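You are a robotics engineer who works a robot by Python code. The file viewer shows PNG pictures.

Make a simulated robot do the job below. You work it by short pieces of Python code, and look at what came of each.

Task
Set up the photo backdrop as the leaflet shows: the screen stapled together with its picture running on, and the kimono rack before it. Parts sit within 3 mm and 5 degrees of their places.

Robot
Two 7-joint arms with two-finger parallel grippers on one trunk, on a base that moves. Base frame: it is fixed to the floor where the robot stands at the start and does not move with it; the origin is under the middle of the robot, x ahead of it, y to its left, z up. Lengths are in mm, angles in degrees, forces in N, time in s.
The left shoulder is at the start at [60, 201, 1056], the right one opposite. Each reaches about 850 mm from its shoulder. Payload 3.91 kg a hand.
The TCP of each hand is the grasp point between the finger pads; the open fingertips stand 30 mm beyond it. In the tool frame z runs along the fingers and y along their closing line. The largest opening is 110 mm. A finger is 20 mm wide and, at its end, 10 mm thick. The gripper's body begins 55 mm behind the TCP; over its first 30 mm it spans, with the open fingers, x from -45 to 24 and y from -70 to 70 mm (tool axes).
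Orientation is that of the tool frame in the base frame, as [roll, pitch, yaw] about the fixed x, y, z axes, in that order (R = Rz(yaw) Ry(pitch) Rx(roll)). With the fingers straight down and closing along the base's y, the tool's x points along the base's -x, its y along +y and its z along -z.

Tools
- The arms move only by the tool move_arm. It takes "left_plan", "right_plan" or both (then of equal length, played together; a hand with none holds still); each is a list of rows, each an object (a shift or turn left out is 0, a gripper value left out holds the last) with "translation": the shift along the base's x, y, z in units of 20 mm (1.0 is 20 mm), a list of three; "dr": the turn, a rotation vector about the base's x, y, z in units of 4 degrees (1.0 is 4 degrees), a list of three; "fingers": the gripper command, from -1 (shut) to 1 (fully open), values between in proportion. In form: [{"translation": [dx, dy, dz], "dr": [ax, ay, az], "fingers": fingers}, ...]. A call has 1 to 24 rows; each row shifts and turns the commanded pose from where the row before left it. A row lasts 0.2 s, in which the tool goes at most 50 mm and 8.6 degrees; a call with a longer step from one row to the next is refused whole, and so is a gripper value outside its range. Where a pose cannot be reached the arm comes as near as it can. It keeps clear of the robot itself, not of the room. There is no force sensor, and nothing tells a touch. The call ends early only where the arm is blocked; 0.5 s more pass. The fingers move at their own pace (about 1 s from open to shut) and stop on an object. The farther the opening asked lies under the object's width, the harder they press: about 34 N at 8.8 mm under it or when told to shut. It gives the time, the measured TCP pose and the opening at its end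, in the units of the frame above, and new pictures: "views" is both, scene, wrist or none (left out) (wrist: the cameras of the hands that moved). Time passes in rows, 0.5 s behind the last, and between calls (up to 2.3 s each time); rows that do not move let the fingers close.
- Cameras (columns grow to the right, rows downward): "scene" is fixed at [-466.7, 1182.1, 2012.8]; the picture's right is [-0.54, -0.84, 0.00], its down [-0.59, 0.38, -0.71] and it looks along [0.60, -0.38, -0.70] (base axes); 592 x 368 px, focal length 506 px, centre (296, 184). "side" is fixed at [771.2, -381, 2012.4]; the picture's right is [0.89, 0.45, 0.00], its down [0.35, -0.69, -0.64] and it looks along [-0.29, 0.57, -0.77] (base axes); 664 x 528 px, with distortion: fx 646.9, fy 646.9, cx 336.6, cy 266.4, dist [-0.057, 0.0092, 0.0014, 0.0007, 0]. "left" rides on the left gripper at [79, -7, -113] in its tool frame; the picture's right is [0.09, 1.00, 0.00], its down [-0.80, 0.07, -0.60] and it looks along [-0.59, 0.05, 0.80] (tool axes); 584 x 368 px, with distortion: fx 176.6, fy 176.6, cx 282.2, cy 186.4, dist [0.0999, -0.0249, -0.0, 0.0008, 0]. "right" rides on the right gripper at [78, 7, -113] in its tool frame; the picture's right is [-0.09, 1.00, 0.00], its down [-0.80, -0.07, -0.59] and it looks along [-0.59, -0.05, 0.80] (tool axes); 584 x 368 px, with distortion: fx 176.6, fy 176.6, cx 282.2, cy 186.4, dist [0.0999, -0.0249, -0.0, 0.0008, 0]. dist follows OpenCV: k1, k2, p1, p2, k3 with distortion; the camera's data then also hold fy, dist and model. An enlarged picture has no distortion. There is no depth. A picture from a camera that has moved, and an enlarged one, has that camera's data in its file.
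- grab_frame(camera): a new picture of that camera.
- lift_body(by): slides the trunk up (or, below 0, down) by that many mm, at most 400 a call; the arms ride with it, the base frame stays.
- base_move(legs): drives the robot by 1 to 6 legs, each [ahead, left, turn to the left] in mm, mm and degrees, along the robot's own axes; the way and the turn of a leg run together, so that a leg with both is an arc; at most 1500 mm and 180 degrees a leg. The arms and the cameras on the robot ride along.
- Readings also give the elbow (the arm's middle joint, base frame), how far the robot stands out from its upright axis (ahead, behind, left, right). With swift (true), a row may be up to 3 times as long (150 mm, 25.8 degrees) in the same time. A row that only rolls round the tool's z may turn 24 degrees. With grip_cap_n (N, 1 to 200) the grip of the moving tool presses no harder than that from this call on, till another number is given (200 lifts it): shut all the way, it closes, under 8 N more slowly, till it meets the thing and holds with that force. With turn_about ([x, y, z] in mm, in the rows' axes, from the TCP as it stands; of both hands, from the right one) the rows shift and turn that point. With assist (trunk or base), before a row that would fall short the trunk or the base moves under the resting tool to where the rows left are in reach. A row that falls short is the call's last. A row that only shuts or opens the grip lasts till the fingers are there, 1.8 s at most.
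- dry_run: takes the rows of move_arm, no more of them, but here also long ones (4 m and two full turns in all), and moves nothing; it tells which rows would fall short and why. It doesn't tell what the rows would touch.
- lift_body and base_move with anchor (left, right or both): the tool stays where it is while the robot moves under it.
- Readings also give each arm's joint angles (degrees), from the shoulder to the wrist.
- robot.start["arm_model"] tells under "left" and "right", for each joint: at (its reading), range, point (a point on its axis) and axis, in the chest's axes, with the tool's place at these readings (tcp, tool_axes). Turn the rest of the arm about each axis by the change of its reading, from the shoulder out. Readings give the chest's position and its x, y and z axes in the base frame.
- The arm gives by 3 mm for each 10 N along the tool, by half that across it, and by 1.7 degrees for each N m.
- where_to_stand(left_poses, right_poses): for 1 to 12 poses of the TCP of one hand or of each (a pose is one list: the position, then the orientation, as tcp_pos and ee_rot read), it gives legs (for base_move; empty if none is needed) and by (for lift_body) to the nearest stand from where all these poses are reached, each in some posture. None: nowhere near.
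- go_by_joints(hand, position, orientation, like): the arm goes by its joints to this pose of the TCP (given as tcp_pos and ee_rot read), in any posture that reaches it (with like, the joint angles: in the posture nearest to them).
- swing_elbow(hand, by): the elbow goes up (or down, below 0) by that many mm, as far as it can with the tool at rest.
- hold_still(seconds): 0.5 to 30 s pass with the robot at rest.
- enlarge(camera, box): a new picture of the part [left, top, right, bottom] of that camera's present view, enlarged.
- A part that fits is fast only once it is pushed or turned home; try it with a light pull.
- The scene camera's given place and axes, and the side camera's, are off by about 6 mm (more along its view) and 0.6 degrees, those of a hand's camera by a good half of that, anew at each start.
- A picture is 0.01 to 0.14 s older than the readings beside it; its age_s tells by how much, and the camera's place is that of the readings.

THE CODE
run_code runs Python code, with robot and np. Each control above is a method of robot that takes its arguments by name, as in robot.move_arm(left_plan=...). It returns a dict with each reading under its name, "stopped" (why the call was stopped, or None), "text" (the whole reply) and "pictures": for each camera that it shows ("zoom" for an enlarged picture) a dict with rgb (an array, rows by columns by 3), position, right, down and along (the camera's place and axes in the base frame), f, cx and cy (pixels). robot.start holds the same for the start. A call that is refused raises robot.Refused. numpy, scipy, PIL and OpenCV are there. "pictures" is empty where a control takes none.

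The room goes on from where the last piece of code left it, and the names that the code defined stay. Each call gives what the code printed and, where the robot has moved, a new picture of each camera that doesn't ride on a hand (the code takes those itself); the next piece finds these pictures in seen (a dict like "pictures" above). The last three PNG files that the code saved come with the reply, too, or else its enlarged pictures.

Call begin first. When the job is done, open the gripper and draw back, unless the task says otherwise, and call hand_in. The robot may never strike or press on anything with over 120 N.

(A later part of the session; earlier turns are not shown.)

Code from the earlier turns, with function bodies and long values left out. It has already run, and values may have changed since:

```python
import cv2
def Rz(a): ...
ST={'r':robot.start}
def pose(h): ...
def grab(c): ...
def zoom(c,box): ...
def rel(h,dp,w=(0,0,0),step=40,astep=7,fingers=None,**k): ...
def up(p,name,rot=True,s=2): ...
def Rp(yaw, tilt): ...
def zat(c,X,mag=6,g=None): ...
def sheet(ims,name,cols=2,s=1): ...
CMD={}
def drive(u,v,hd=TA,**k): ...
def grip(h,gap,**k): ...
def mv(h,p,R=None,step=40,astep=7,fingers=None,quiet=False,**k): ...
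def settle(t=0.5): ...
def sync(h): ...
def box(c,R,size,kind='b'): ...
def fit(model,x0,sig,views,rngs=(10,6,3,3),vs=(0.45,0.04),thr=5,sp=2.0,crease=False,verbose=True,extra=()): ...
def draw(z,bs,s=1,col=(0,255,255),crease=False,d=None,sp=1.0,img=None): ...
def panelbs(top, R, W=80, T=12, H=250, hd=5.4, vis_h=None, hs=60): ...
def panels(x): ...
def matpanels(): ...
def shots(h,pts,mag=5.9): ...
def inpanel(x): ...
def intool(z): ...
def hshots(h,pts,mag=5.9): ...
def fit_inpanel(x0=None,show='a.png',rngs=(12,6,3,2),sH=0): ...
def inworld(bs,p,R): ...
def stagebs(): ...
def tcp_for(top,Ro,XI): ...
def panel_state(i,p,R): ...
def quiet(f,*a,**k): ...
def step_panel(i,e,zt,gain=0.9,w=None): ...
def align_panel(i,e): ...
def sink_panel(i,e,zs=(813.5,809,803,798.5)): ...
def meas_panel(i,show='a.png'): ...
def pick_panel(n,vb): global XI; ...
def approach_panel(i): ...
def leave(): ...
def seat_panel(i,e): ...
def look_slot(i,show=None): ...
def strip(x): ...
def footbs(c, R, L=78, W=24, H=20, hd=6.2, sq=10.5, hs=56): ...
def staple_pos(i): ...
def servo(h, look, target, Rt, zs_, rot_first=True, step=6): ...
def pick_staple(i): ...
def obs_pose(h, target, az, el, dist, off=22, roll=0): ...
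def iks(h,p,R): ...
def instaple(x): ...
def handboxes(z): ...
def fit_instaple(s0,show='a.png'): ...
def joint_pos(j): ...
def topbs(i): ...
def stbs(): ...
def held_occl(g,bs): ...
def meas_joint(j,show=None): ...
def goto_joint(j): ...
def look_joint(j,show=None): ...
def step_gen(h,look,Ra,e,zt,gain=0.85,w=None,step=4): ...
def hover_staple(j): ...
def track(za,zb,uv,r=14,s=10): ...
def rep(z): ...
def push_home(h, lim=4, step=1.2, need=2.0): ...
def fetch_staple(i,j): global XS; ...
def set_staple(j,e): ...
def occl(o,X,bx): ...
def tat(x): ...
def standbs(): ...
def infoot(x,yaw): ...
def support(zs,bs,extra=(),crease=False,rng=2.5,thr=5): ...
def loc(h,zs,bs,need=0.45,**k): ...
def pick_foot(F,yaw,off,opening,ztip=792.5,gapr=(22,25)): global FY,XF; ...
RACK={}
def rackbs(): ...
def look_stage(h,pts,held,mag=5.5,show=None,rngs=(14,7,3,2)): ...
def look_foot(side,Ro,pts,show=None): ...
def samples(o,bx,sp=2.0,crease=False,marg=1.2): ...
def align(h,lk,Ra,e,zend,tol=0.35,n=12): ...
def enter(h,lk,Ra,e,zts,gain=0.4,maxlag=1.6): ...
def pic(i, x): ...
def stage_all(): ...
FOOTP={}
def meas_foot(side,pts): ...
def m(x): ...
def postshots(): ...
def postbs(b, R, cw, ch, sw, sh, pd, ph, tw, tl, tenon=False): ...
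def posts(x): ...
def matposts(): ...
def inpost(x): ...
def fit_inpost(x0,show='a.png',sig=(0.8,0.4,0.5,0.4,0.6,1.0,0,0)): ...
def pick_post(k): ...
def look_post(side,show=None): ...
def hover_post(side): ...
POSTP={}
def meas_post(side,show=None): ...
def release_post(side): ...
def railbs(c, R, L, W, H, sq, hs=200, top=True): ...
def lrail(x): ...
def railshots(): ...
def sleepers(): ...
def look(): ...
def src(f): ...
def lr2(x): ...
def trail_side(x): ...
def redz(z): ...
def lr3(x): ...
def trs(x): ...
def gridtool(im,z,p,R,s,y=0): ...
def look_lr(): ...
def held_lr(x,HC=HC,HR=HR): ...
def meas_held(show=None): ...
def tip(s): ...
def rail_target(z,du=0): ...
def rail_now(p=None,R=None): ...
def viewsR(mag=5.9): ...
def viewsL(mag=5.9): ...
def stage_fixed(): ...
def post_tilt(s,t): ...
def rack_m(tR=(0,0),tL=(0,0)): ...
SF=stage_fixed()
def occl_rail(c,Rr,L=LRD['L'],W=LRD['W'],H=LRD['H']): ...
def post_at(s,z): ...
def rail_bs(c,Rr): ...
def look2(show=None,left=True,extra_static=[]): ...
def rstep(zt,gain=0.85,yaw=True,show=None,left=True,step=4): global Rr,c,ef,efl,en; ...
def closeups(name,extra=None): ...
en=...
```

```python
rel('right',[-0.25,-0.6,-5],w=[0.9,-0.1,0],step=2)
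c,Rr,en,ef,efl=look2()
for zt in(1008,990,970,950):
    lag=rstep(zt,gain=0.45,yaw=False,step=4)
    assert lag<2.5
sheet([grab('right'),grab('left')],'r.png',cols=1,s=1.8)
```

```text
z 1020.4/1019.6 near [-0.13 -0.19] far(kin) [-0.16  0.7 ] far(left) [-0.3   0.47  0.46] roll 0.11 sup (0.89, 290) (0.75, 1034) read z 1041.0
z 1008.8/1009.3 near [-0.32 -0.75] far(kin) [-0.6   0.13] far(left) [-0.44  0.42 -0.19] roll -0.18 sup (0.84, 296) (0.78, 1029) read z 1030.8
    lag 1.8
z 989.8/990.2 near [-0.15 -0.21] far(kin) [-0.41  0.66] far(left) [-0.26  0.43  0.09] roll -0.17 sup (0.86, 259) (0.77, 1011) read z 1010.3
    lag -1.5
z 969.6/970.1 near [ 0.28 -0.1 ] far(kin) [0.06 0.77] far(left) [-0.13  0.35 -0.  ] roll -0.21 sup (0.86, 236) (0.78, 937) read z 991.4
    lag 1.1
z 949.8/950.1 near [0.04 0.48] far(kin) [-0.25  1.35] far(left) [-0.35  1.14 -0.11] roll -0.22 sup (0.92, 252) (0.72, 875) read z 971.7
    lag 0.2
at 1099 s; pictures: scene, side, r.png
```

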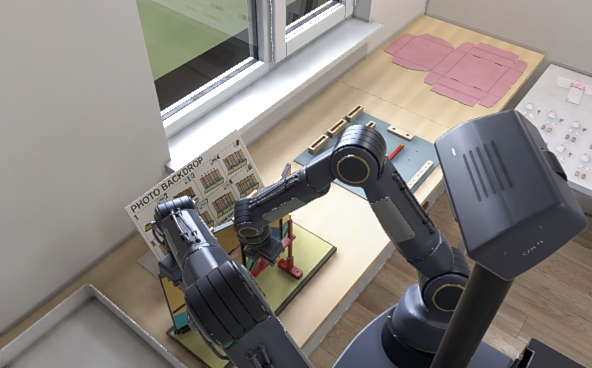

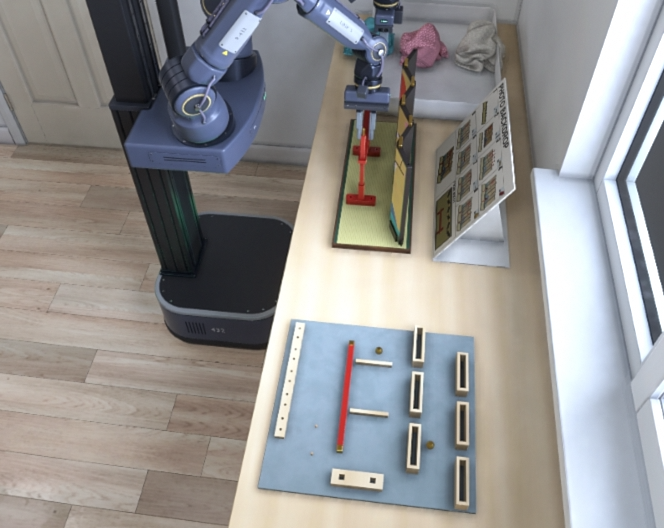

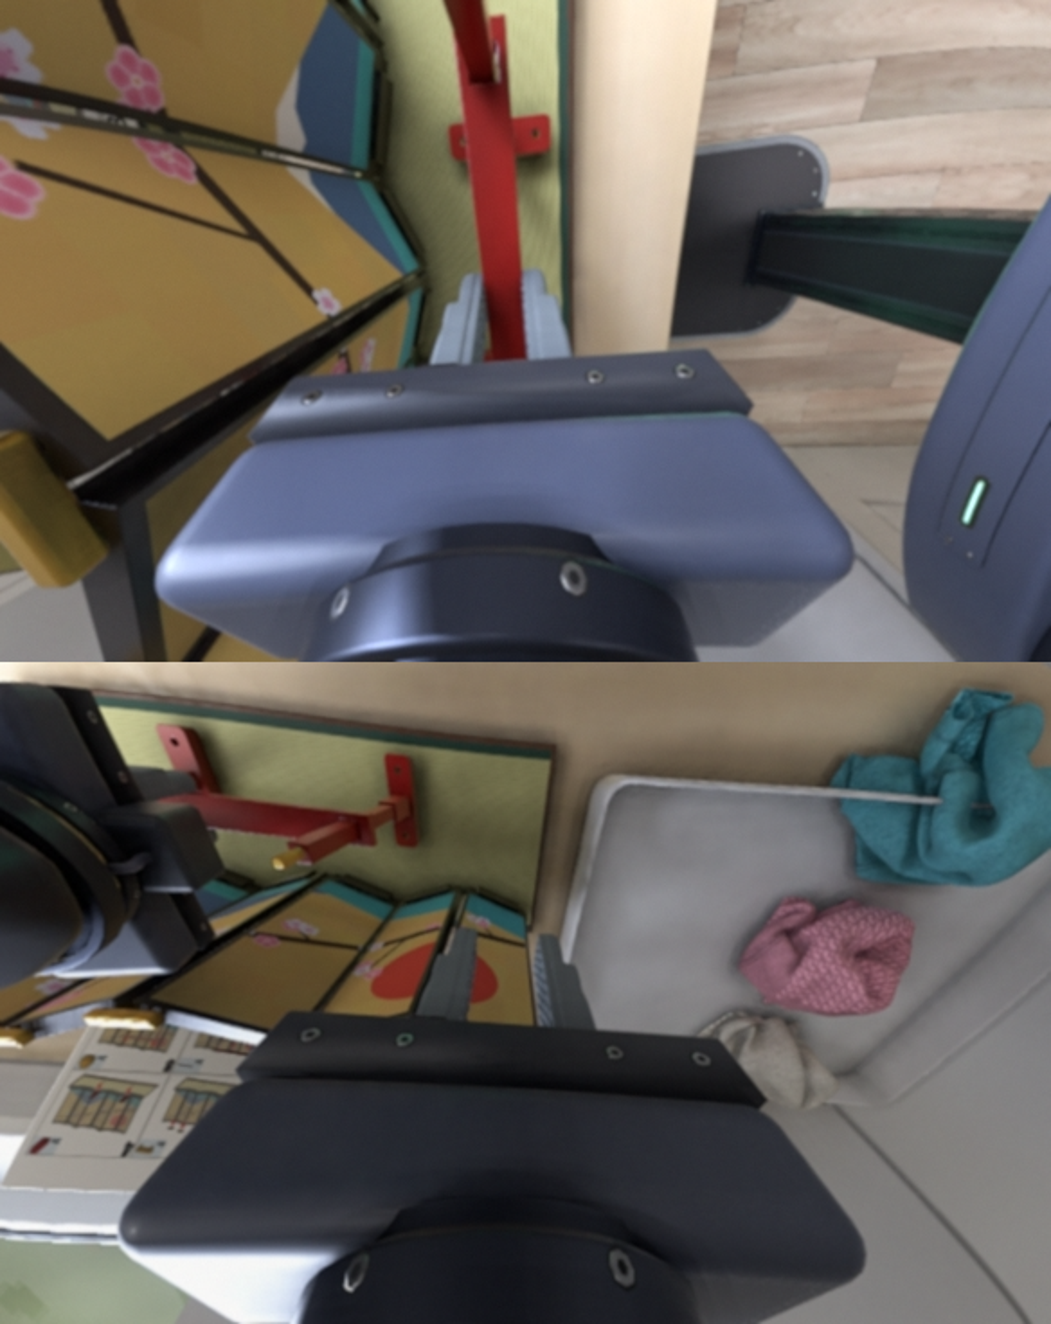

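```python
for zt in(930,910,895):
    lag=rstep(zt,gain=0.45,yaw=False,step=4,left=False)
    assert lag<2.8
gs=grab('side'); gc=grab('scene')
sheet([grab('left'),zat('scene',[505,730,1030],5,gc),zat('side',[505,680,1030],4,gs),grab('right')],'r.png',cols=2,s=1.2)
```

```text
z 929.7/930.0 near [-0.16 -0.4 ] far(kin) [-0.32  0.47] far(left) None roll -0.20 sup (0.82, 260) (0.82, 260) read z 951.0
    lag -0.8
z 909.9/910.3 near [-0.14 -0.6 ] far(kin) [-0.39  0.26] far(left) None roll -0.22 sup (0.84, 298) (0.84, 298) read z 930.0
    lag -1.2
z 895.0/895.6 near [-0.01  0.2 ] far(kin) [-0.23  1.05] far(left) None roll -0.23 sup (0.85, 284) (0.85, 284) read z 917.0
    lag 2.1
at 1105 s; pictures: scene, side, r.png
```

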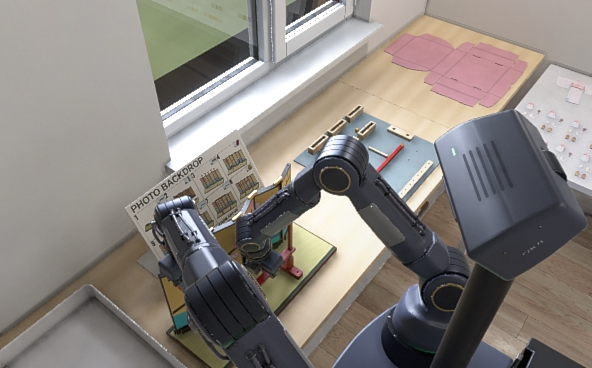

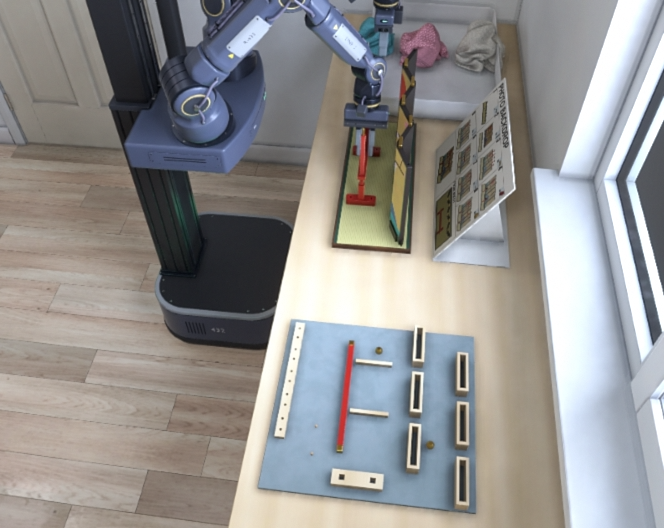

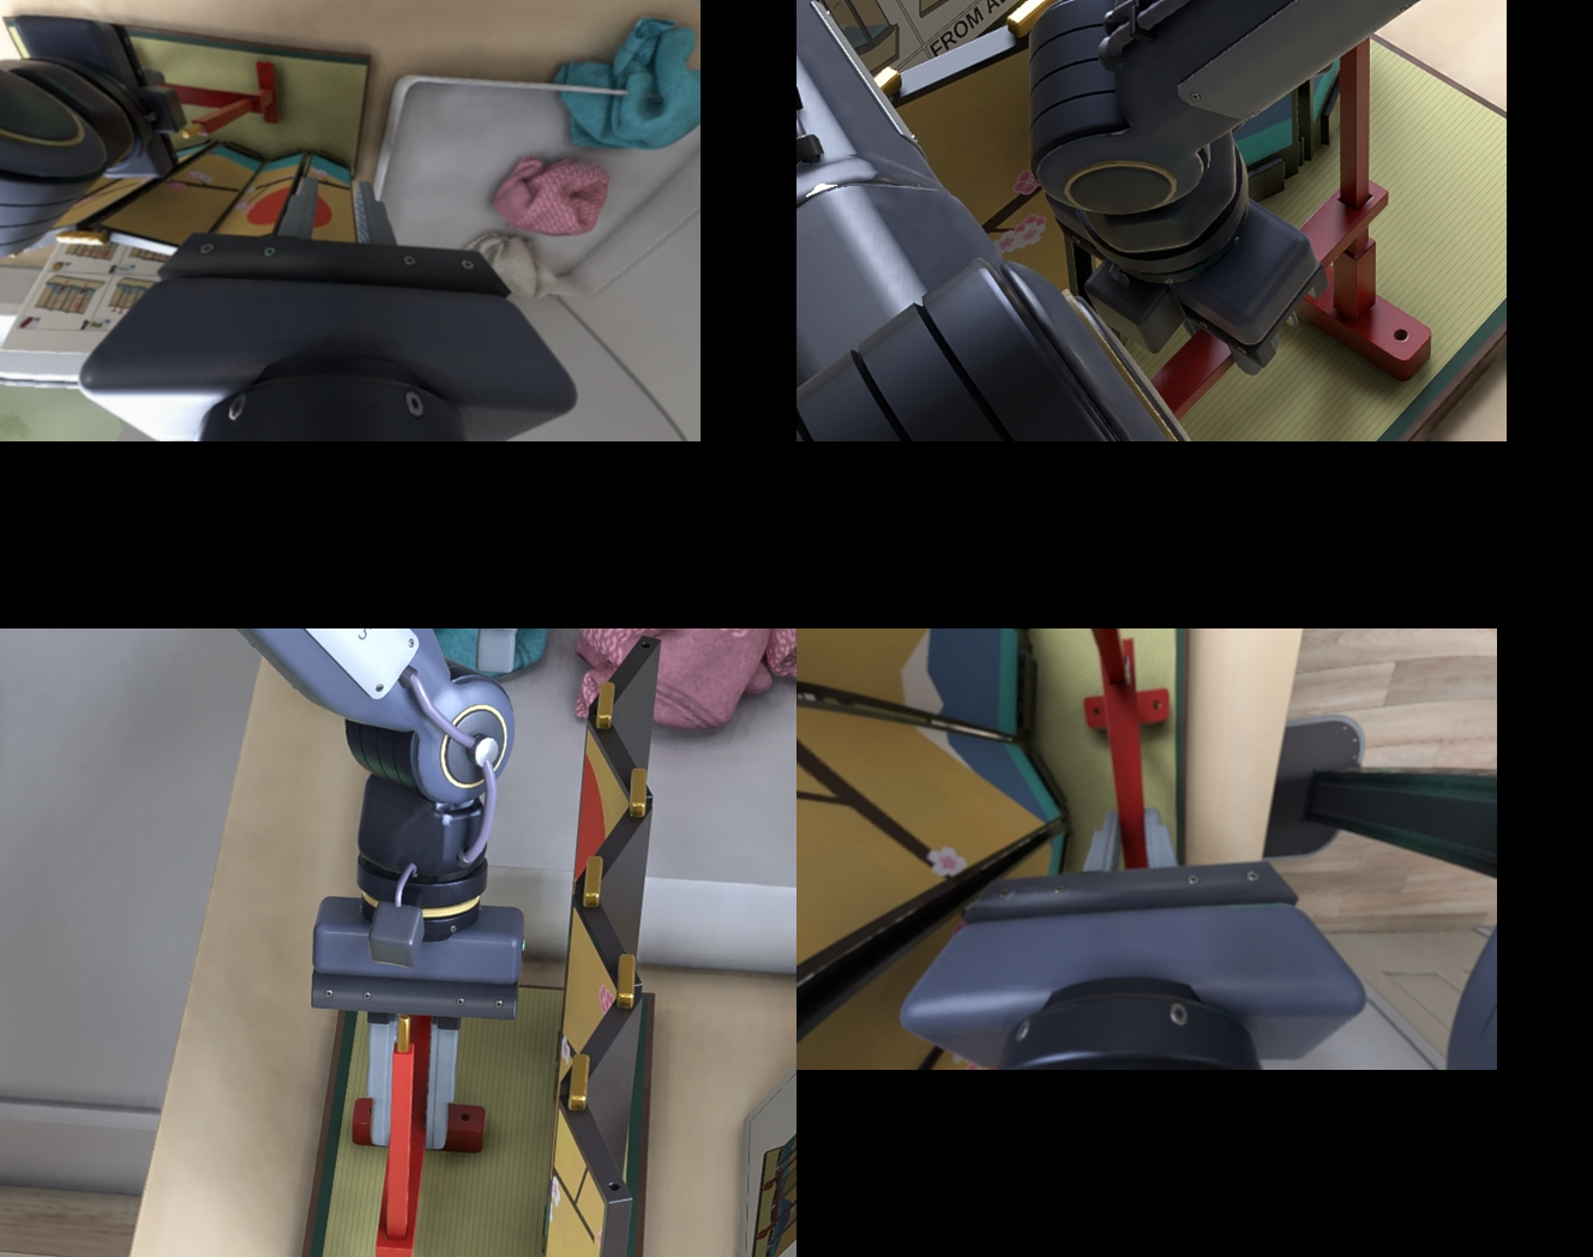

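```python
am=robot.start['arm_model']['right']; print({k:(v if k in('tcp','tool_axes') else None) for k,v in am.items()} if isinstance(am,dict) else am)
print(am)
```

```text
{'at': None, 'range': None, 'point': None, 'axis': None, 'slides': None, 'tcp': [305.8, 14.2, 95.2], 'tool_axes': [[-1.0, 0.0, -0.0009], [0.0, 1.0, 0.0011], [0.0009, 0.0011, -1.0]]}
{'at': [-41.97, 18.1, 11.53, 93.75, -15.37, 85.16, 57.02], 'range': [[-129.0, 129.0], [-84.0, 118.0], [-147.0, 147.0], [2.0, 152.0], [-164.0, 164.0], [-115.0, 115.0], [-172.0, 172.0]], 'point': [[58.9, -147.0, -151.0], [58.7, -202.3, 0.1], [82.0, -215.7, 97.9], [136.4, -246.8, 326.1], [190.5, -163.4, 317.8], [305.6, 14.0, 300.2], [305.7, 14.1, 230.2]], 'axis': [[0.0011, 0.3437, -0.9391], [-0.6691, 0.6981, 0.2547], [0.2298, -0.1316, 0.9643], [-0.7969, 0.5434, 0.264], [0.5425, 0.8359, -0.083], [-0.8389, 0.5444, -0.0001], [0.0009, 0.0011, -1.0]], 'slides': [False, False, False, False, False, False, False], 'tcp': [305.8, 14.2, 95.2], 'tool_axes': [[-1.0, 0.0, -0.0009], [0.0, 1.0, 0.0011], [0.0009, 0.0011, -1.0]]}
at 1105 s; pictures: none, as the robot has not moved
```

```python
p,R=pose('right'); q=ST['r']['right_joint angles']; print(q)
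p=p-[0,0,26]; ax=R@[np.sin(np.radians(q[6])),np.cos(np.radians(q[6])),0]; c6=p-205*R[:,2]
T=tip('L'); dd=T-c6; a=dd@ax; r=np.linalg.norm(dd-a*ax); print(c6,ax,'axial',a,'radial',r)
dt=R.T@(T-p); print('tip in tool',dt, 'R tip in tool',R.T@(tip('R')-p))
```

```text
[-29.2, 54.7, -16.3, 95.5, -28.3, 46.0, -49.3]
[ 504.82  746.83 1089.11] [-0.66  0.72 -0.2 ] axial 45.54576852676347 radial 48.97973397945145
tip in tool [ -59.73    0.4  -174.9 ] R tip in tool [ 132.7    -0.14 -123.76]
at 1105 s; pictures: none, as the robot has not moved
```

```python
for zt in(882,874,871):
    lag=rstep(zt,gain=0.45,yaw=False,step=3,left=False)
for k in range(3):
    z0=c[2]; rel('right',[0,0,-1.3],step=1.3); c,Rr,en,ef,efl=look2(left=False)
    if z0-c[2]<0.7: break
gs=grab('side'); gc=grab('scene')
sheet([zat('scene',[506,598,865],6,gc),zat('side',[506,598,865],8,gs),zat('left',[504,797,865],6),zat('right',[506,598,865],6)],'r.png',cols=2,s=1.1)
```

```text
z 881.5/881.9 near [-0.26 -0.39] far(kin) [-0.75  0.46] far(left) None roll -0.18 sup (0.77, 271) (0.77, 271) read z 903.4
    lag -0.3
z 873.1/873.6 near [ 0.24 -0.55] far(kin) [0.01 0.3 ] far(left) None roll -0.15 sup (0.86, 254) (0.86, 254) read z 893.4
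    lag -2.3
z 870.7/871.1 near [-0.06 -0.38] far(kin) [-0.4   0.47] far(left) None roll -0.18 sup (0.83, 253) (0.83, 253) read z 891.0
    lag -0.0
z 870.5/870.5 near [ 0.01 -0.82] far(kin) [-0.31  0.03] far(left) None roll -0.15 sup (0.73, 251) (0.73, 251) read z 892.2
at 1110 s; pictures: scene, side, r.png
```

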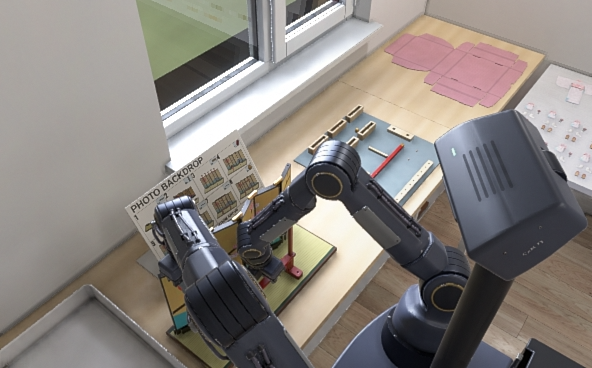

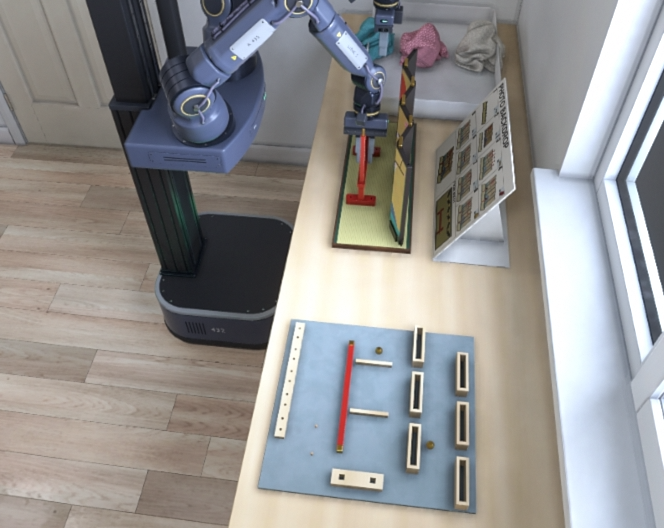

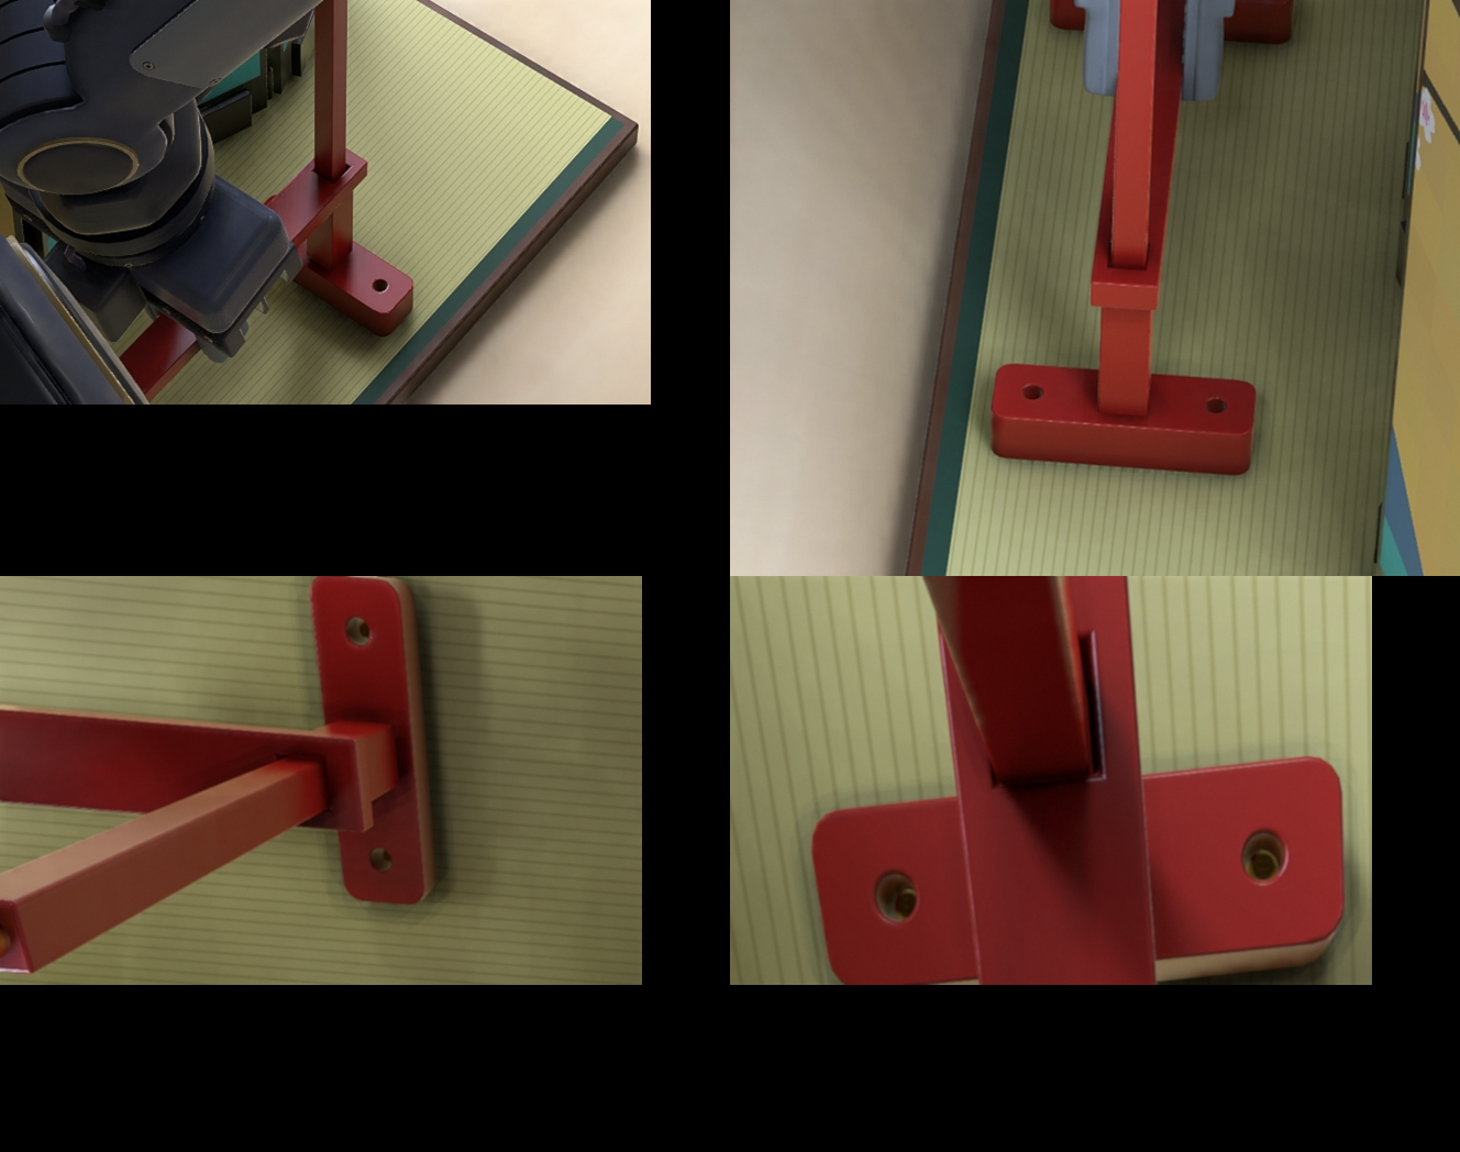

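```python
rel('right',[0,0,-1.4],step=1.4); c,Rr,en,ef,efl=look2(left=False)
assert c[2]>868.5
rel('right',[0,0,1.4],step=1.4)
print(grip('right',36)); settle()
sync('right'); p,R=CMD['right']
mv('right',p+[0,0,25],R,step=6)
mv('right',p+[0,0,205],R,step=15)
up(grab('right'),'r.png')
```

```text
z 870.3/869.9 near [-0.31 -0.31] far(kin) [-0.5   0.54] far(left) None roll -0.21 sup (0.84, 247) (0.84, 247) read z 892.0
35.8
right at [504.97 694.15 916.3 ] err [ 0.64  1.2  -0.06] [-0.02 -0.09  0.03] q [-29.  55. -16.  95. -29.  46. -49.]
right at [ 506.    693.78 1096.7 ] err [1.68 0.83 0.34] [-0.02 -0.09  0.03] q [-35.  36. -14.  88. -25.  72. -57.]
at 1117 s; pictures: scene, side, r.png
```

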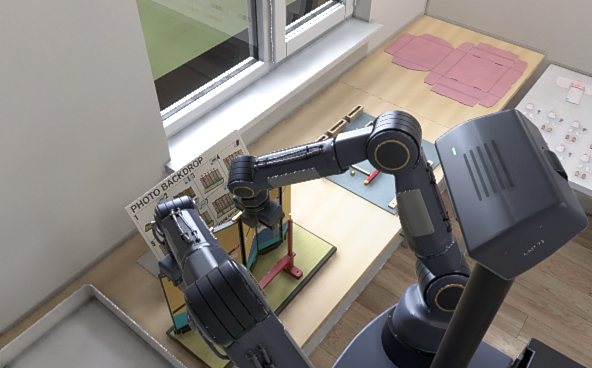

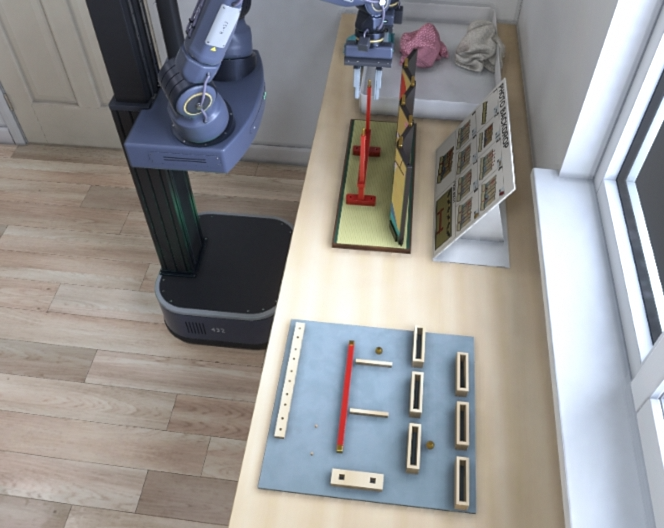

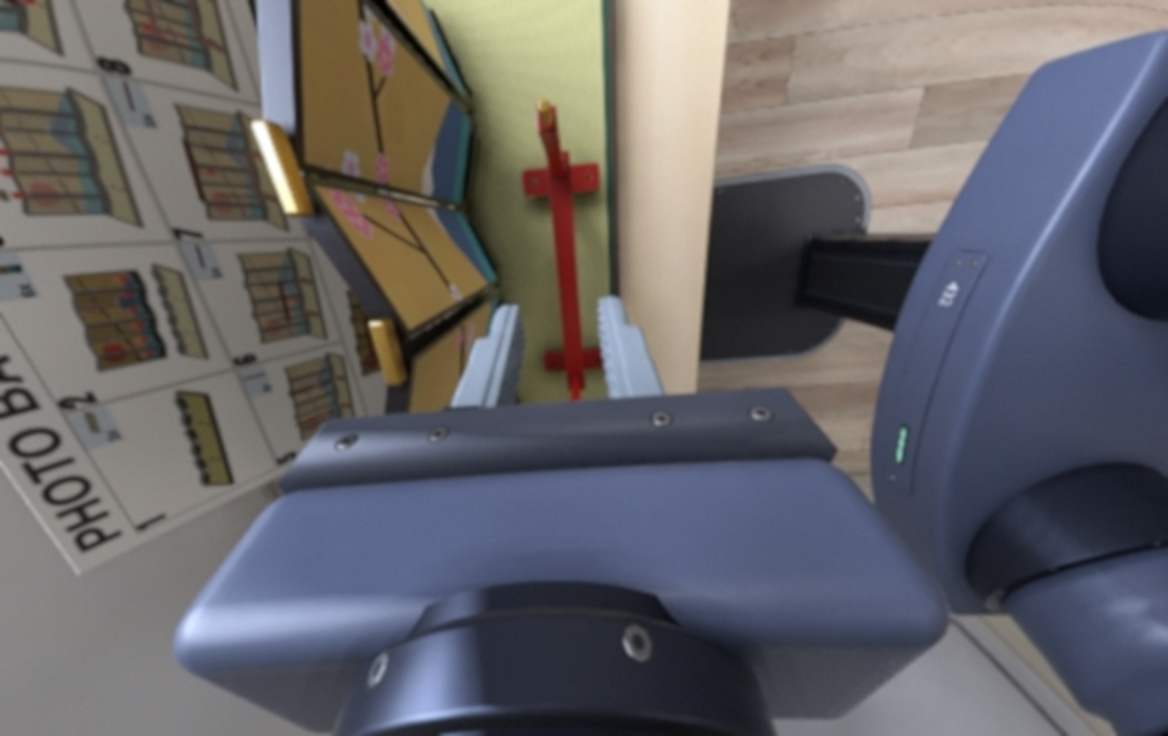

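```python
cLR=(post_at('R',870)+post_at('L',870))/2; cLR[2]=869.7; RLR=Rz(0.9)
RACK['lr']=[box(cLR,RLR,[19.6,225.7,9.7],'b')]
def meas_tips(show=None):
    settle(); g,zr=shots('right',[tip('R')-[0,0,10],FOOTP['R'][0],[590,620,830]],5.9)
    g,zl=shots('left',[tip('L')-[0,0,10],FOOTP['L'][0]+[0,0,20],tip('L')-[0,0,90]],5.9)
    m=lambda x:SF+rack_m(x[:2],x[2:4])+[box(cLR+[x[4],x[5],x[6]],RLR@Rz(x[7]),[19.6,225.7,9.7],'b')]
    x,d,sd=fit(m,np.zeros(8),[1,1,1,1,0.6,0.6,1,0.3],[zr,zl],rngs=(10,6,3,2),vs=(1.0,0.05)); print(d)
    if show: sheet([draw(z,m(x),1.2,d=d[k],sp=2) for k,zs in enumerate((zr,zl)) for z in zs[:2]],show)
    return x
mv('right',[480,680,1100],Rp(90,0),step=15,astep=5)
xt=meas_tips('r.png')
mv('right',[470,640,1200],Rp(0,25),step=20,astep=6); settle()
up(grab('right'),'r2.png')
```

```text
right at [ 481.17  679.94 1100.5 ] err [ 1.17 -0.06  0.5 ] [ 0.1 -0.3 -0. ] q [-27.  26. -11.  97. -16.  64. -64.]
fit [-1.11 -0.61 -0.14  0.25 -0.19 -0.   -0.97 -0.07] 
 sd [0.21 0.14 0.2  0.25 0.11 0.11 0.67 0.06] n 1687 med 0.69 inl 0.70
[[-0.39  0.36 -0.85 -0.01  0.01 -0.02]
 [-0.79  0.01  0.98 -0.01  0.02  0.08]]
right at [ 471.68  641.57 1199.3 ] err [ 1.68  1.57 -0.7 ] [ 0.27 -0.3   0.23] q [-44.   5. -22. 107. -31.  55.  33.]
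at 1124 s; pictures: scene, side, r.png, r2.png
```

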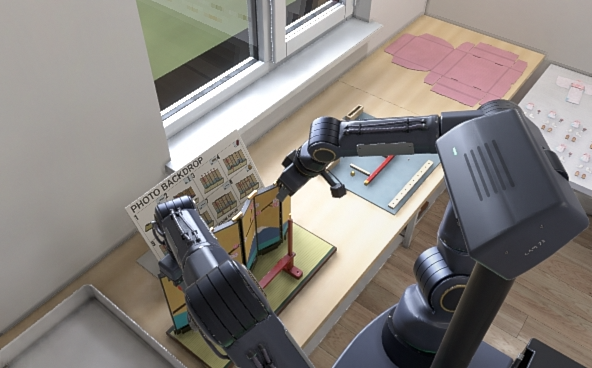

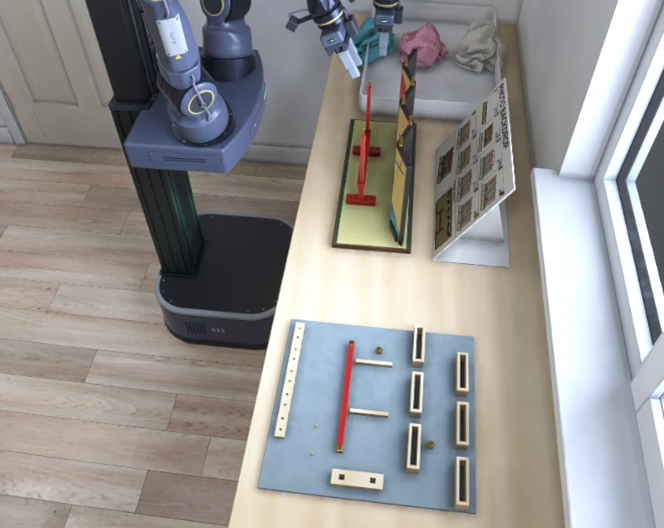

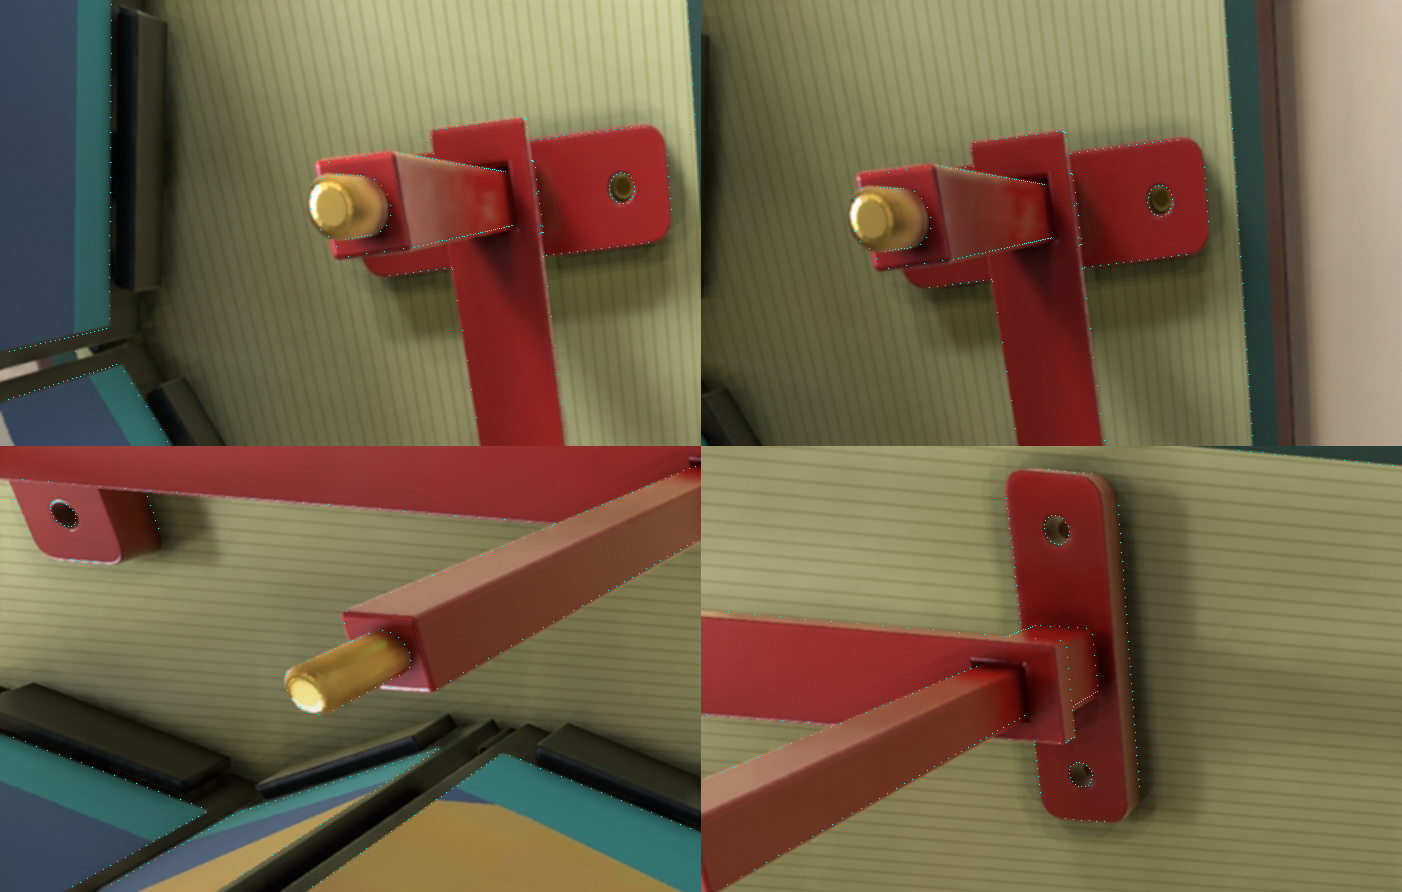

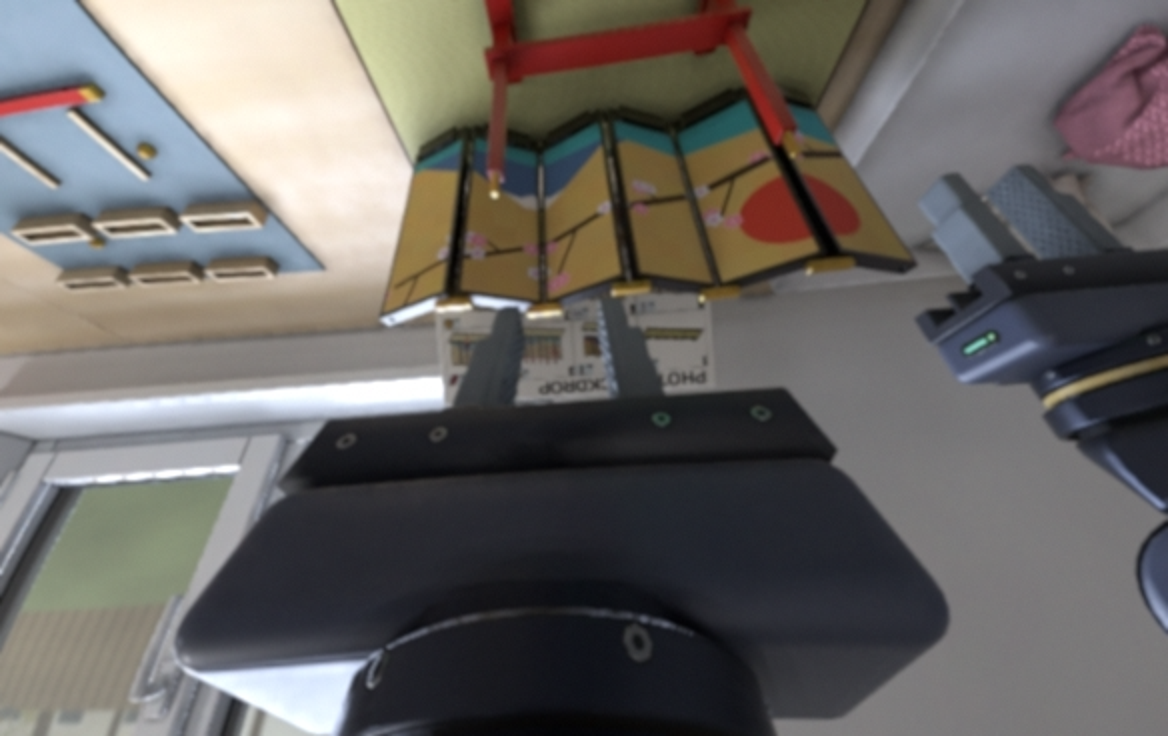

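```python
POSTP['R']=post_tilt('R',xt[:2]); POSTP['L']=post_tilt('L',xt[2:4]); RK=rack_m(); RACK['R']=RK[:8]; RACK['L']=RK[8:]
print(tip('R'),tip('L'))
mv('right',[560,560,1180],Rp(90,0),step=20,astep=6); settle()
g=grab('right'); up(g,'r0.png')
mv('left',[480,960,1150],Rp(0,0),step=20); mv('left',[337,1000,1200],Rp(0,0),step=25)
```

```text
[ 506.08  597.11 1044.72] [ 503.63  797.05 1044.66]
right at [ 561.77  559.29 1182.  ] err [ 1.77 -0.71  2.  ] [0.4 0.3 0.1] q [-15.  29. -16.  69. -12.  83. -86.]
left at [ 480.69  959.88 1149.7 ] err [ 0.69 -0.12 -0.3 ] [0.  0.  0.2] q [-20.  21.  -4.  92. -18.  74.  22.]
left at [ 335.27  999.51 1200.8 ] err [-1.73 -0.49  0.8 ] [ 0.  -0.1  0.1] q [-23.  -6.  -2. 111. -19.  83.  25.]
at 1131 s; pictures: scene, side, r0.png
```

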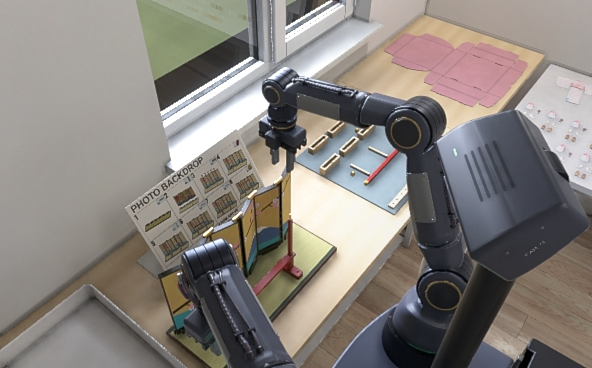

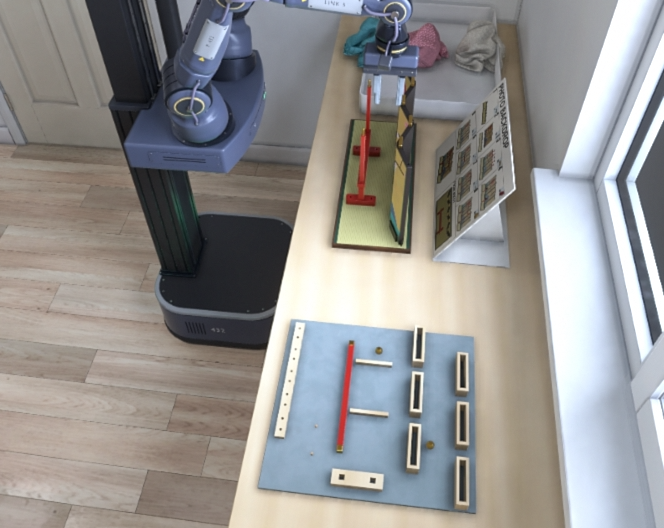

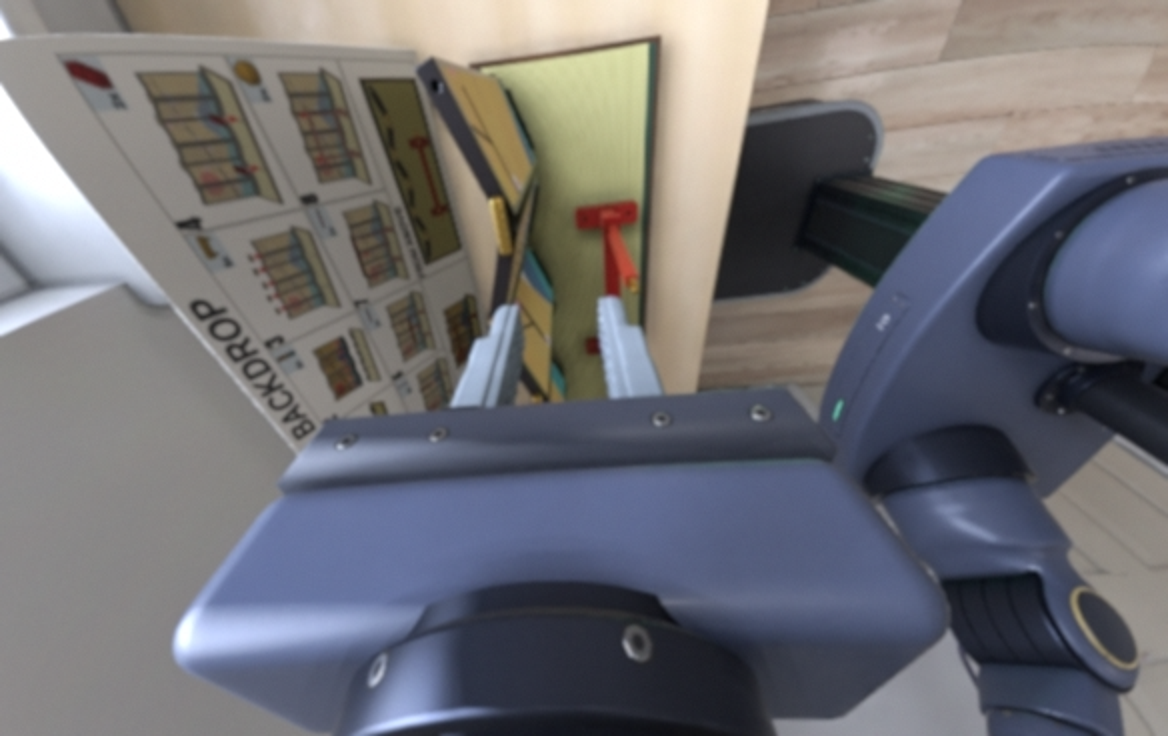

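```python
z8=zoom('right',[105,20,205,105]); z7=zoom('right',[140,90,215,165]); zt_=zoom('right',[165,30,245,140])
ims=[np.rot90(z['rgb'],-1) for z in(z7,z8,zt_)]
ims=[cv2.resize(np.ascontiguousarray(i),None,fx=1.5,fy=1.5,interpolation=cv2.INTER_CUBIC) for i in ims]
sheet(ims,'r.png',cols=2)
```

```text
at 1131 s; pictures: r.png
```

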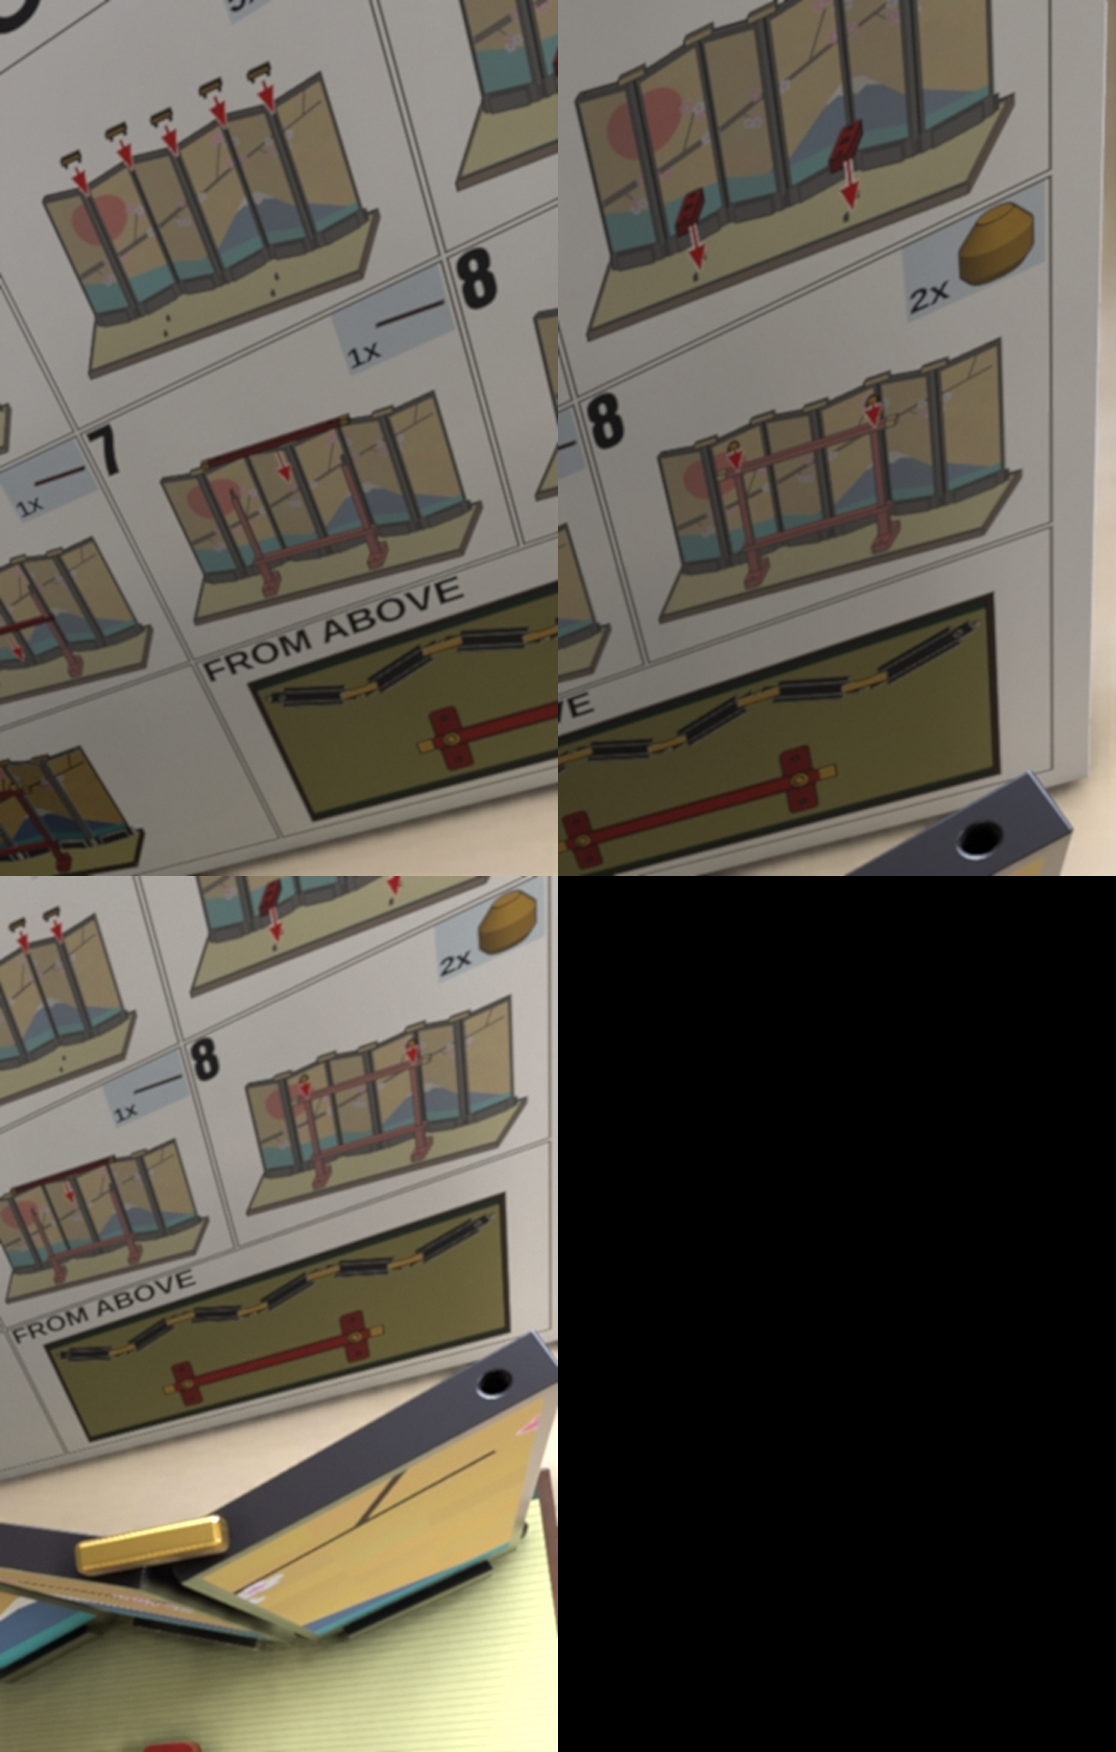

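```python
mv('right',[430,650,1170],Rp(90,0),step=25)
drive(60,200); sync('right'); sync('left')
mv('right',[460,20,1000],Rp(90,0),step=30)
VT=[]
for P in [(455,-30,860),(455,170,860),(610,170,870),(610,-30,870),(531,-50,850),(531,170,850)]:
    mv('right',P,Rp(90,0),step=25,quiet=True); settle()
    pts=[(531,127,796),(531,90,796)] if P[1]>100 else [(531,-80,796),(531,-40,796)]
    g,zs=shots('right',pts,5.9); VT.append((g,zs))
sheet([zs[0] for g,zs in VT],'r.png',cols=2,s=1.25)
```

```text
right at [ 430.41  649.24 1171.2 ] err [ 0.41 -0.76  1.2 ] [ 0.2 -0.  -0.2] q [-30.  13. -12.  99. -17.  75. -65.]
base (array([ 59.14, 188.22]), 20.8)
right at [461.03  19.07 999.6 ] err [ 1.03 -0.93 -0.4 ] [ 0.2  0.2 -0.1] q [-20.  27. -14. 116. -20.  43. -67.]
at 1153 s; pictures: scene, side, r.png
```

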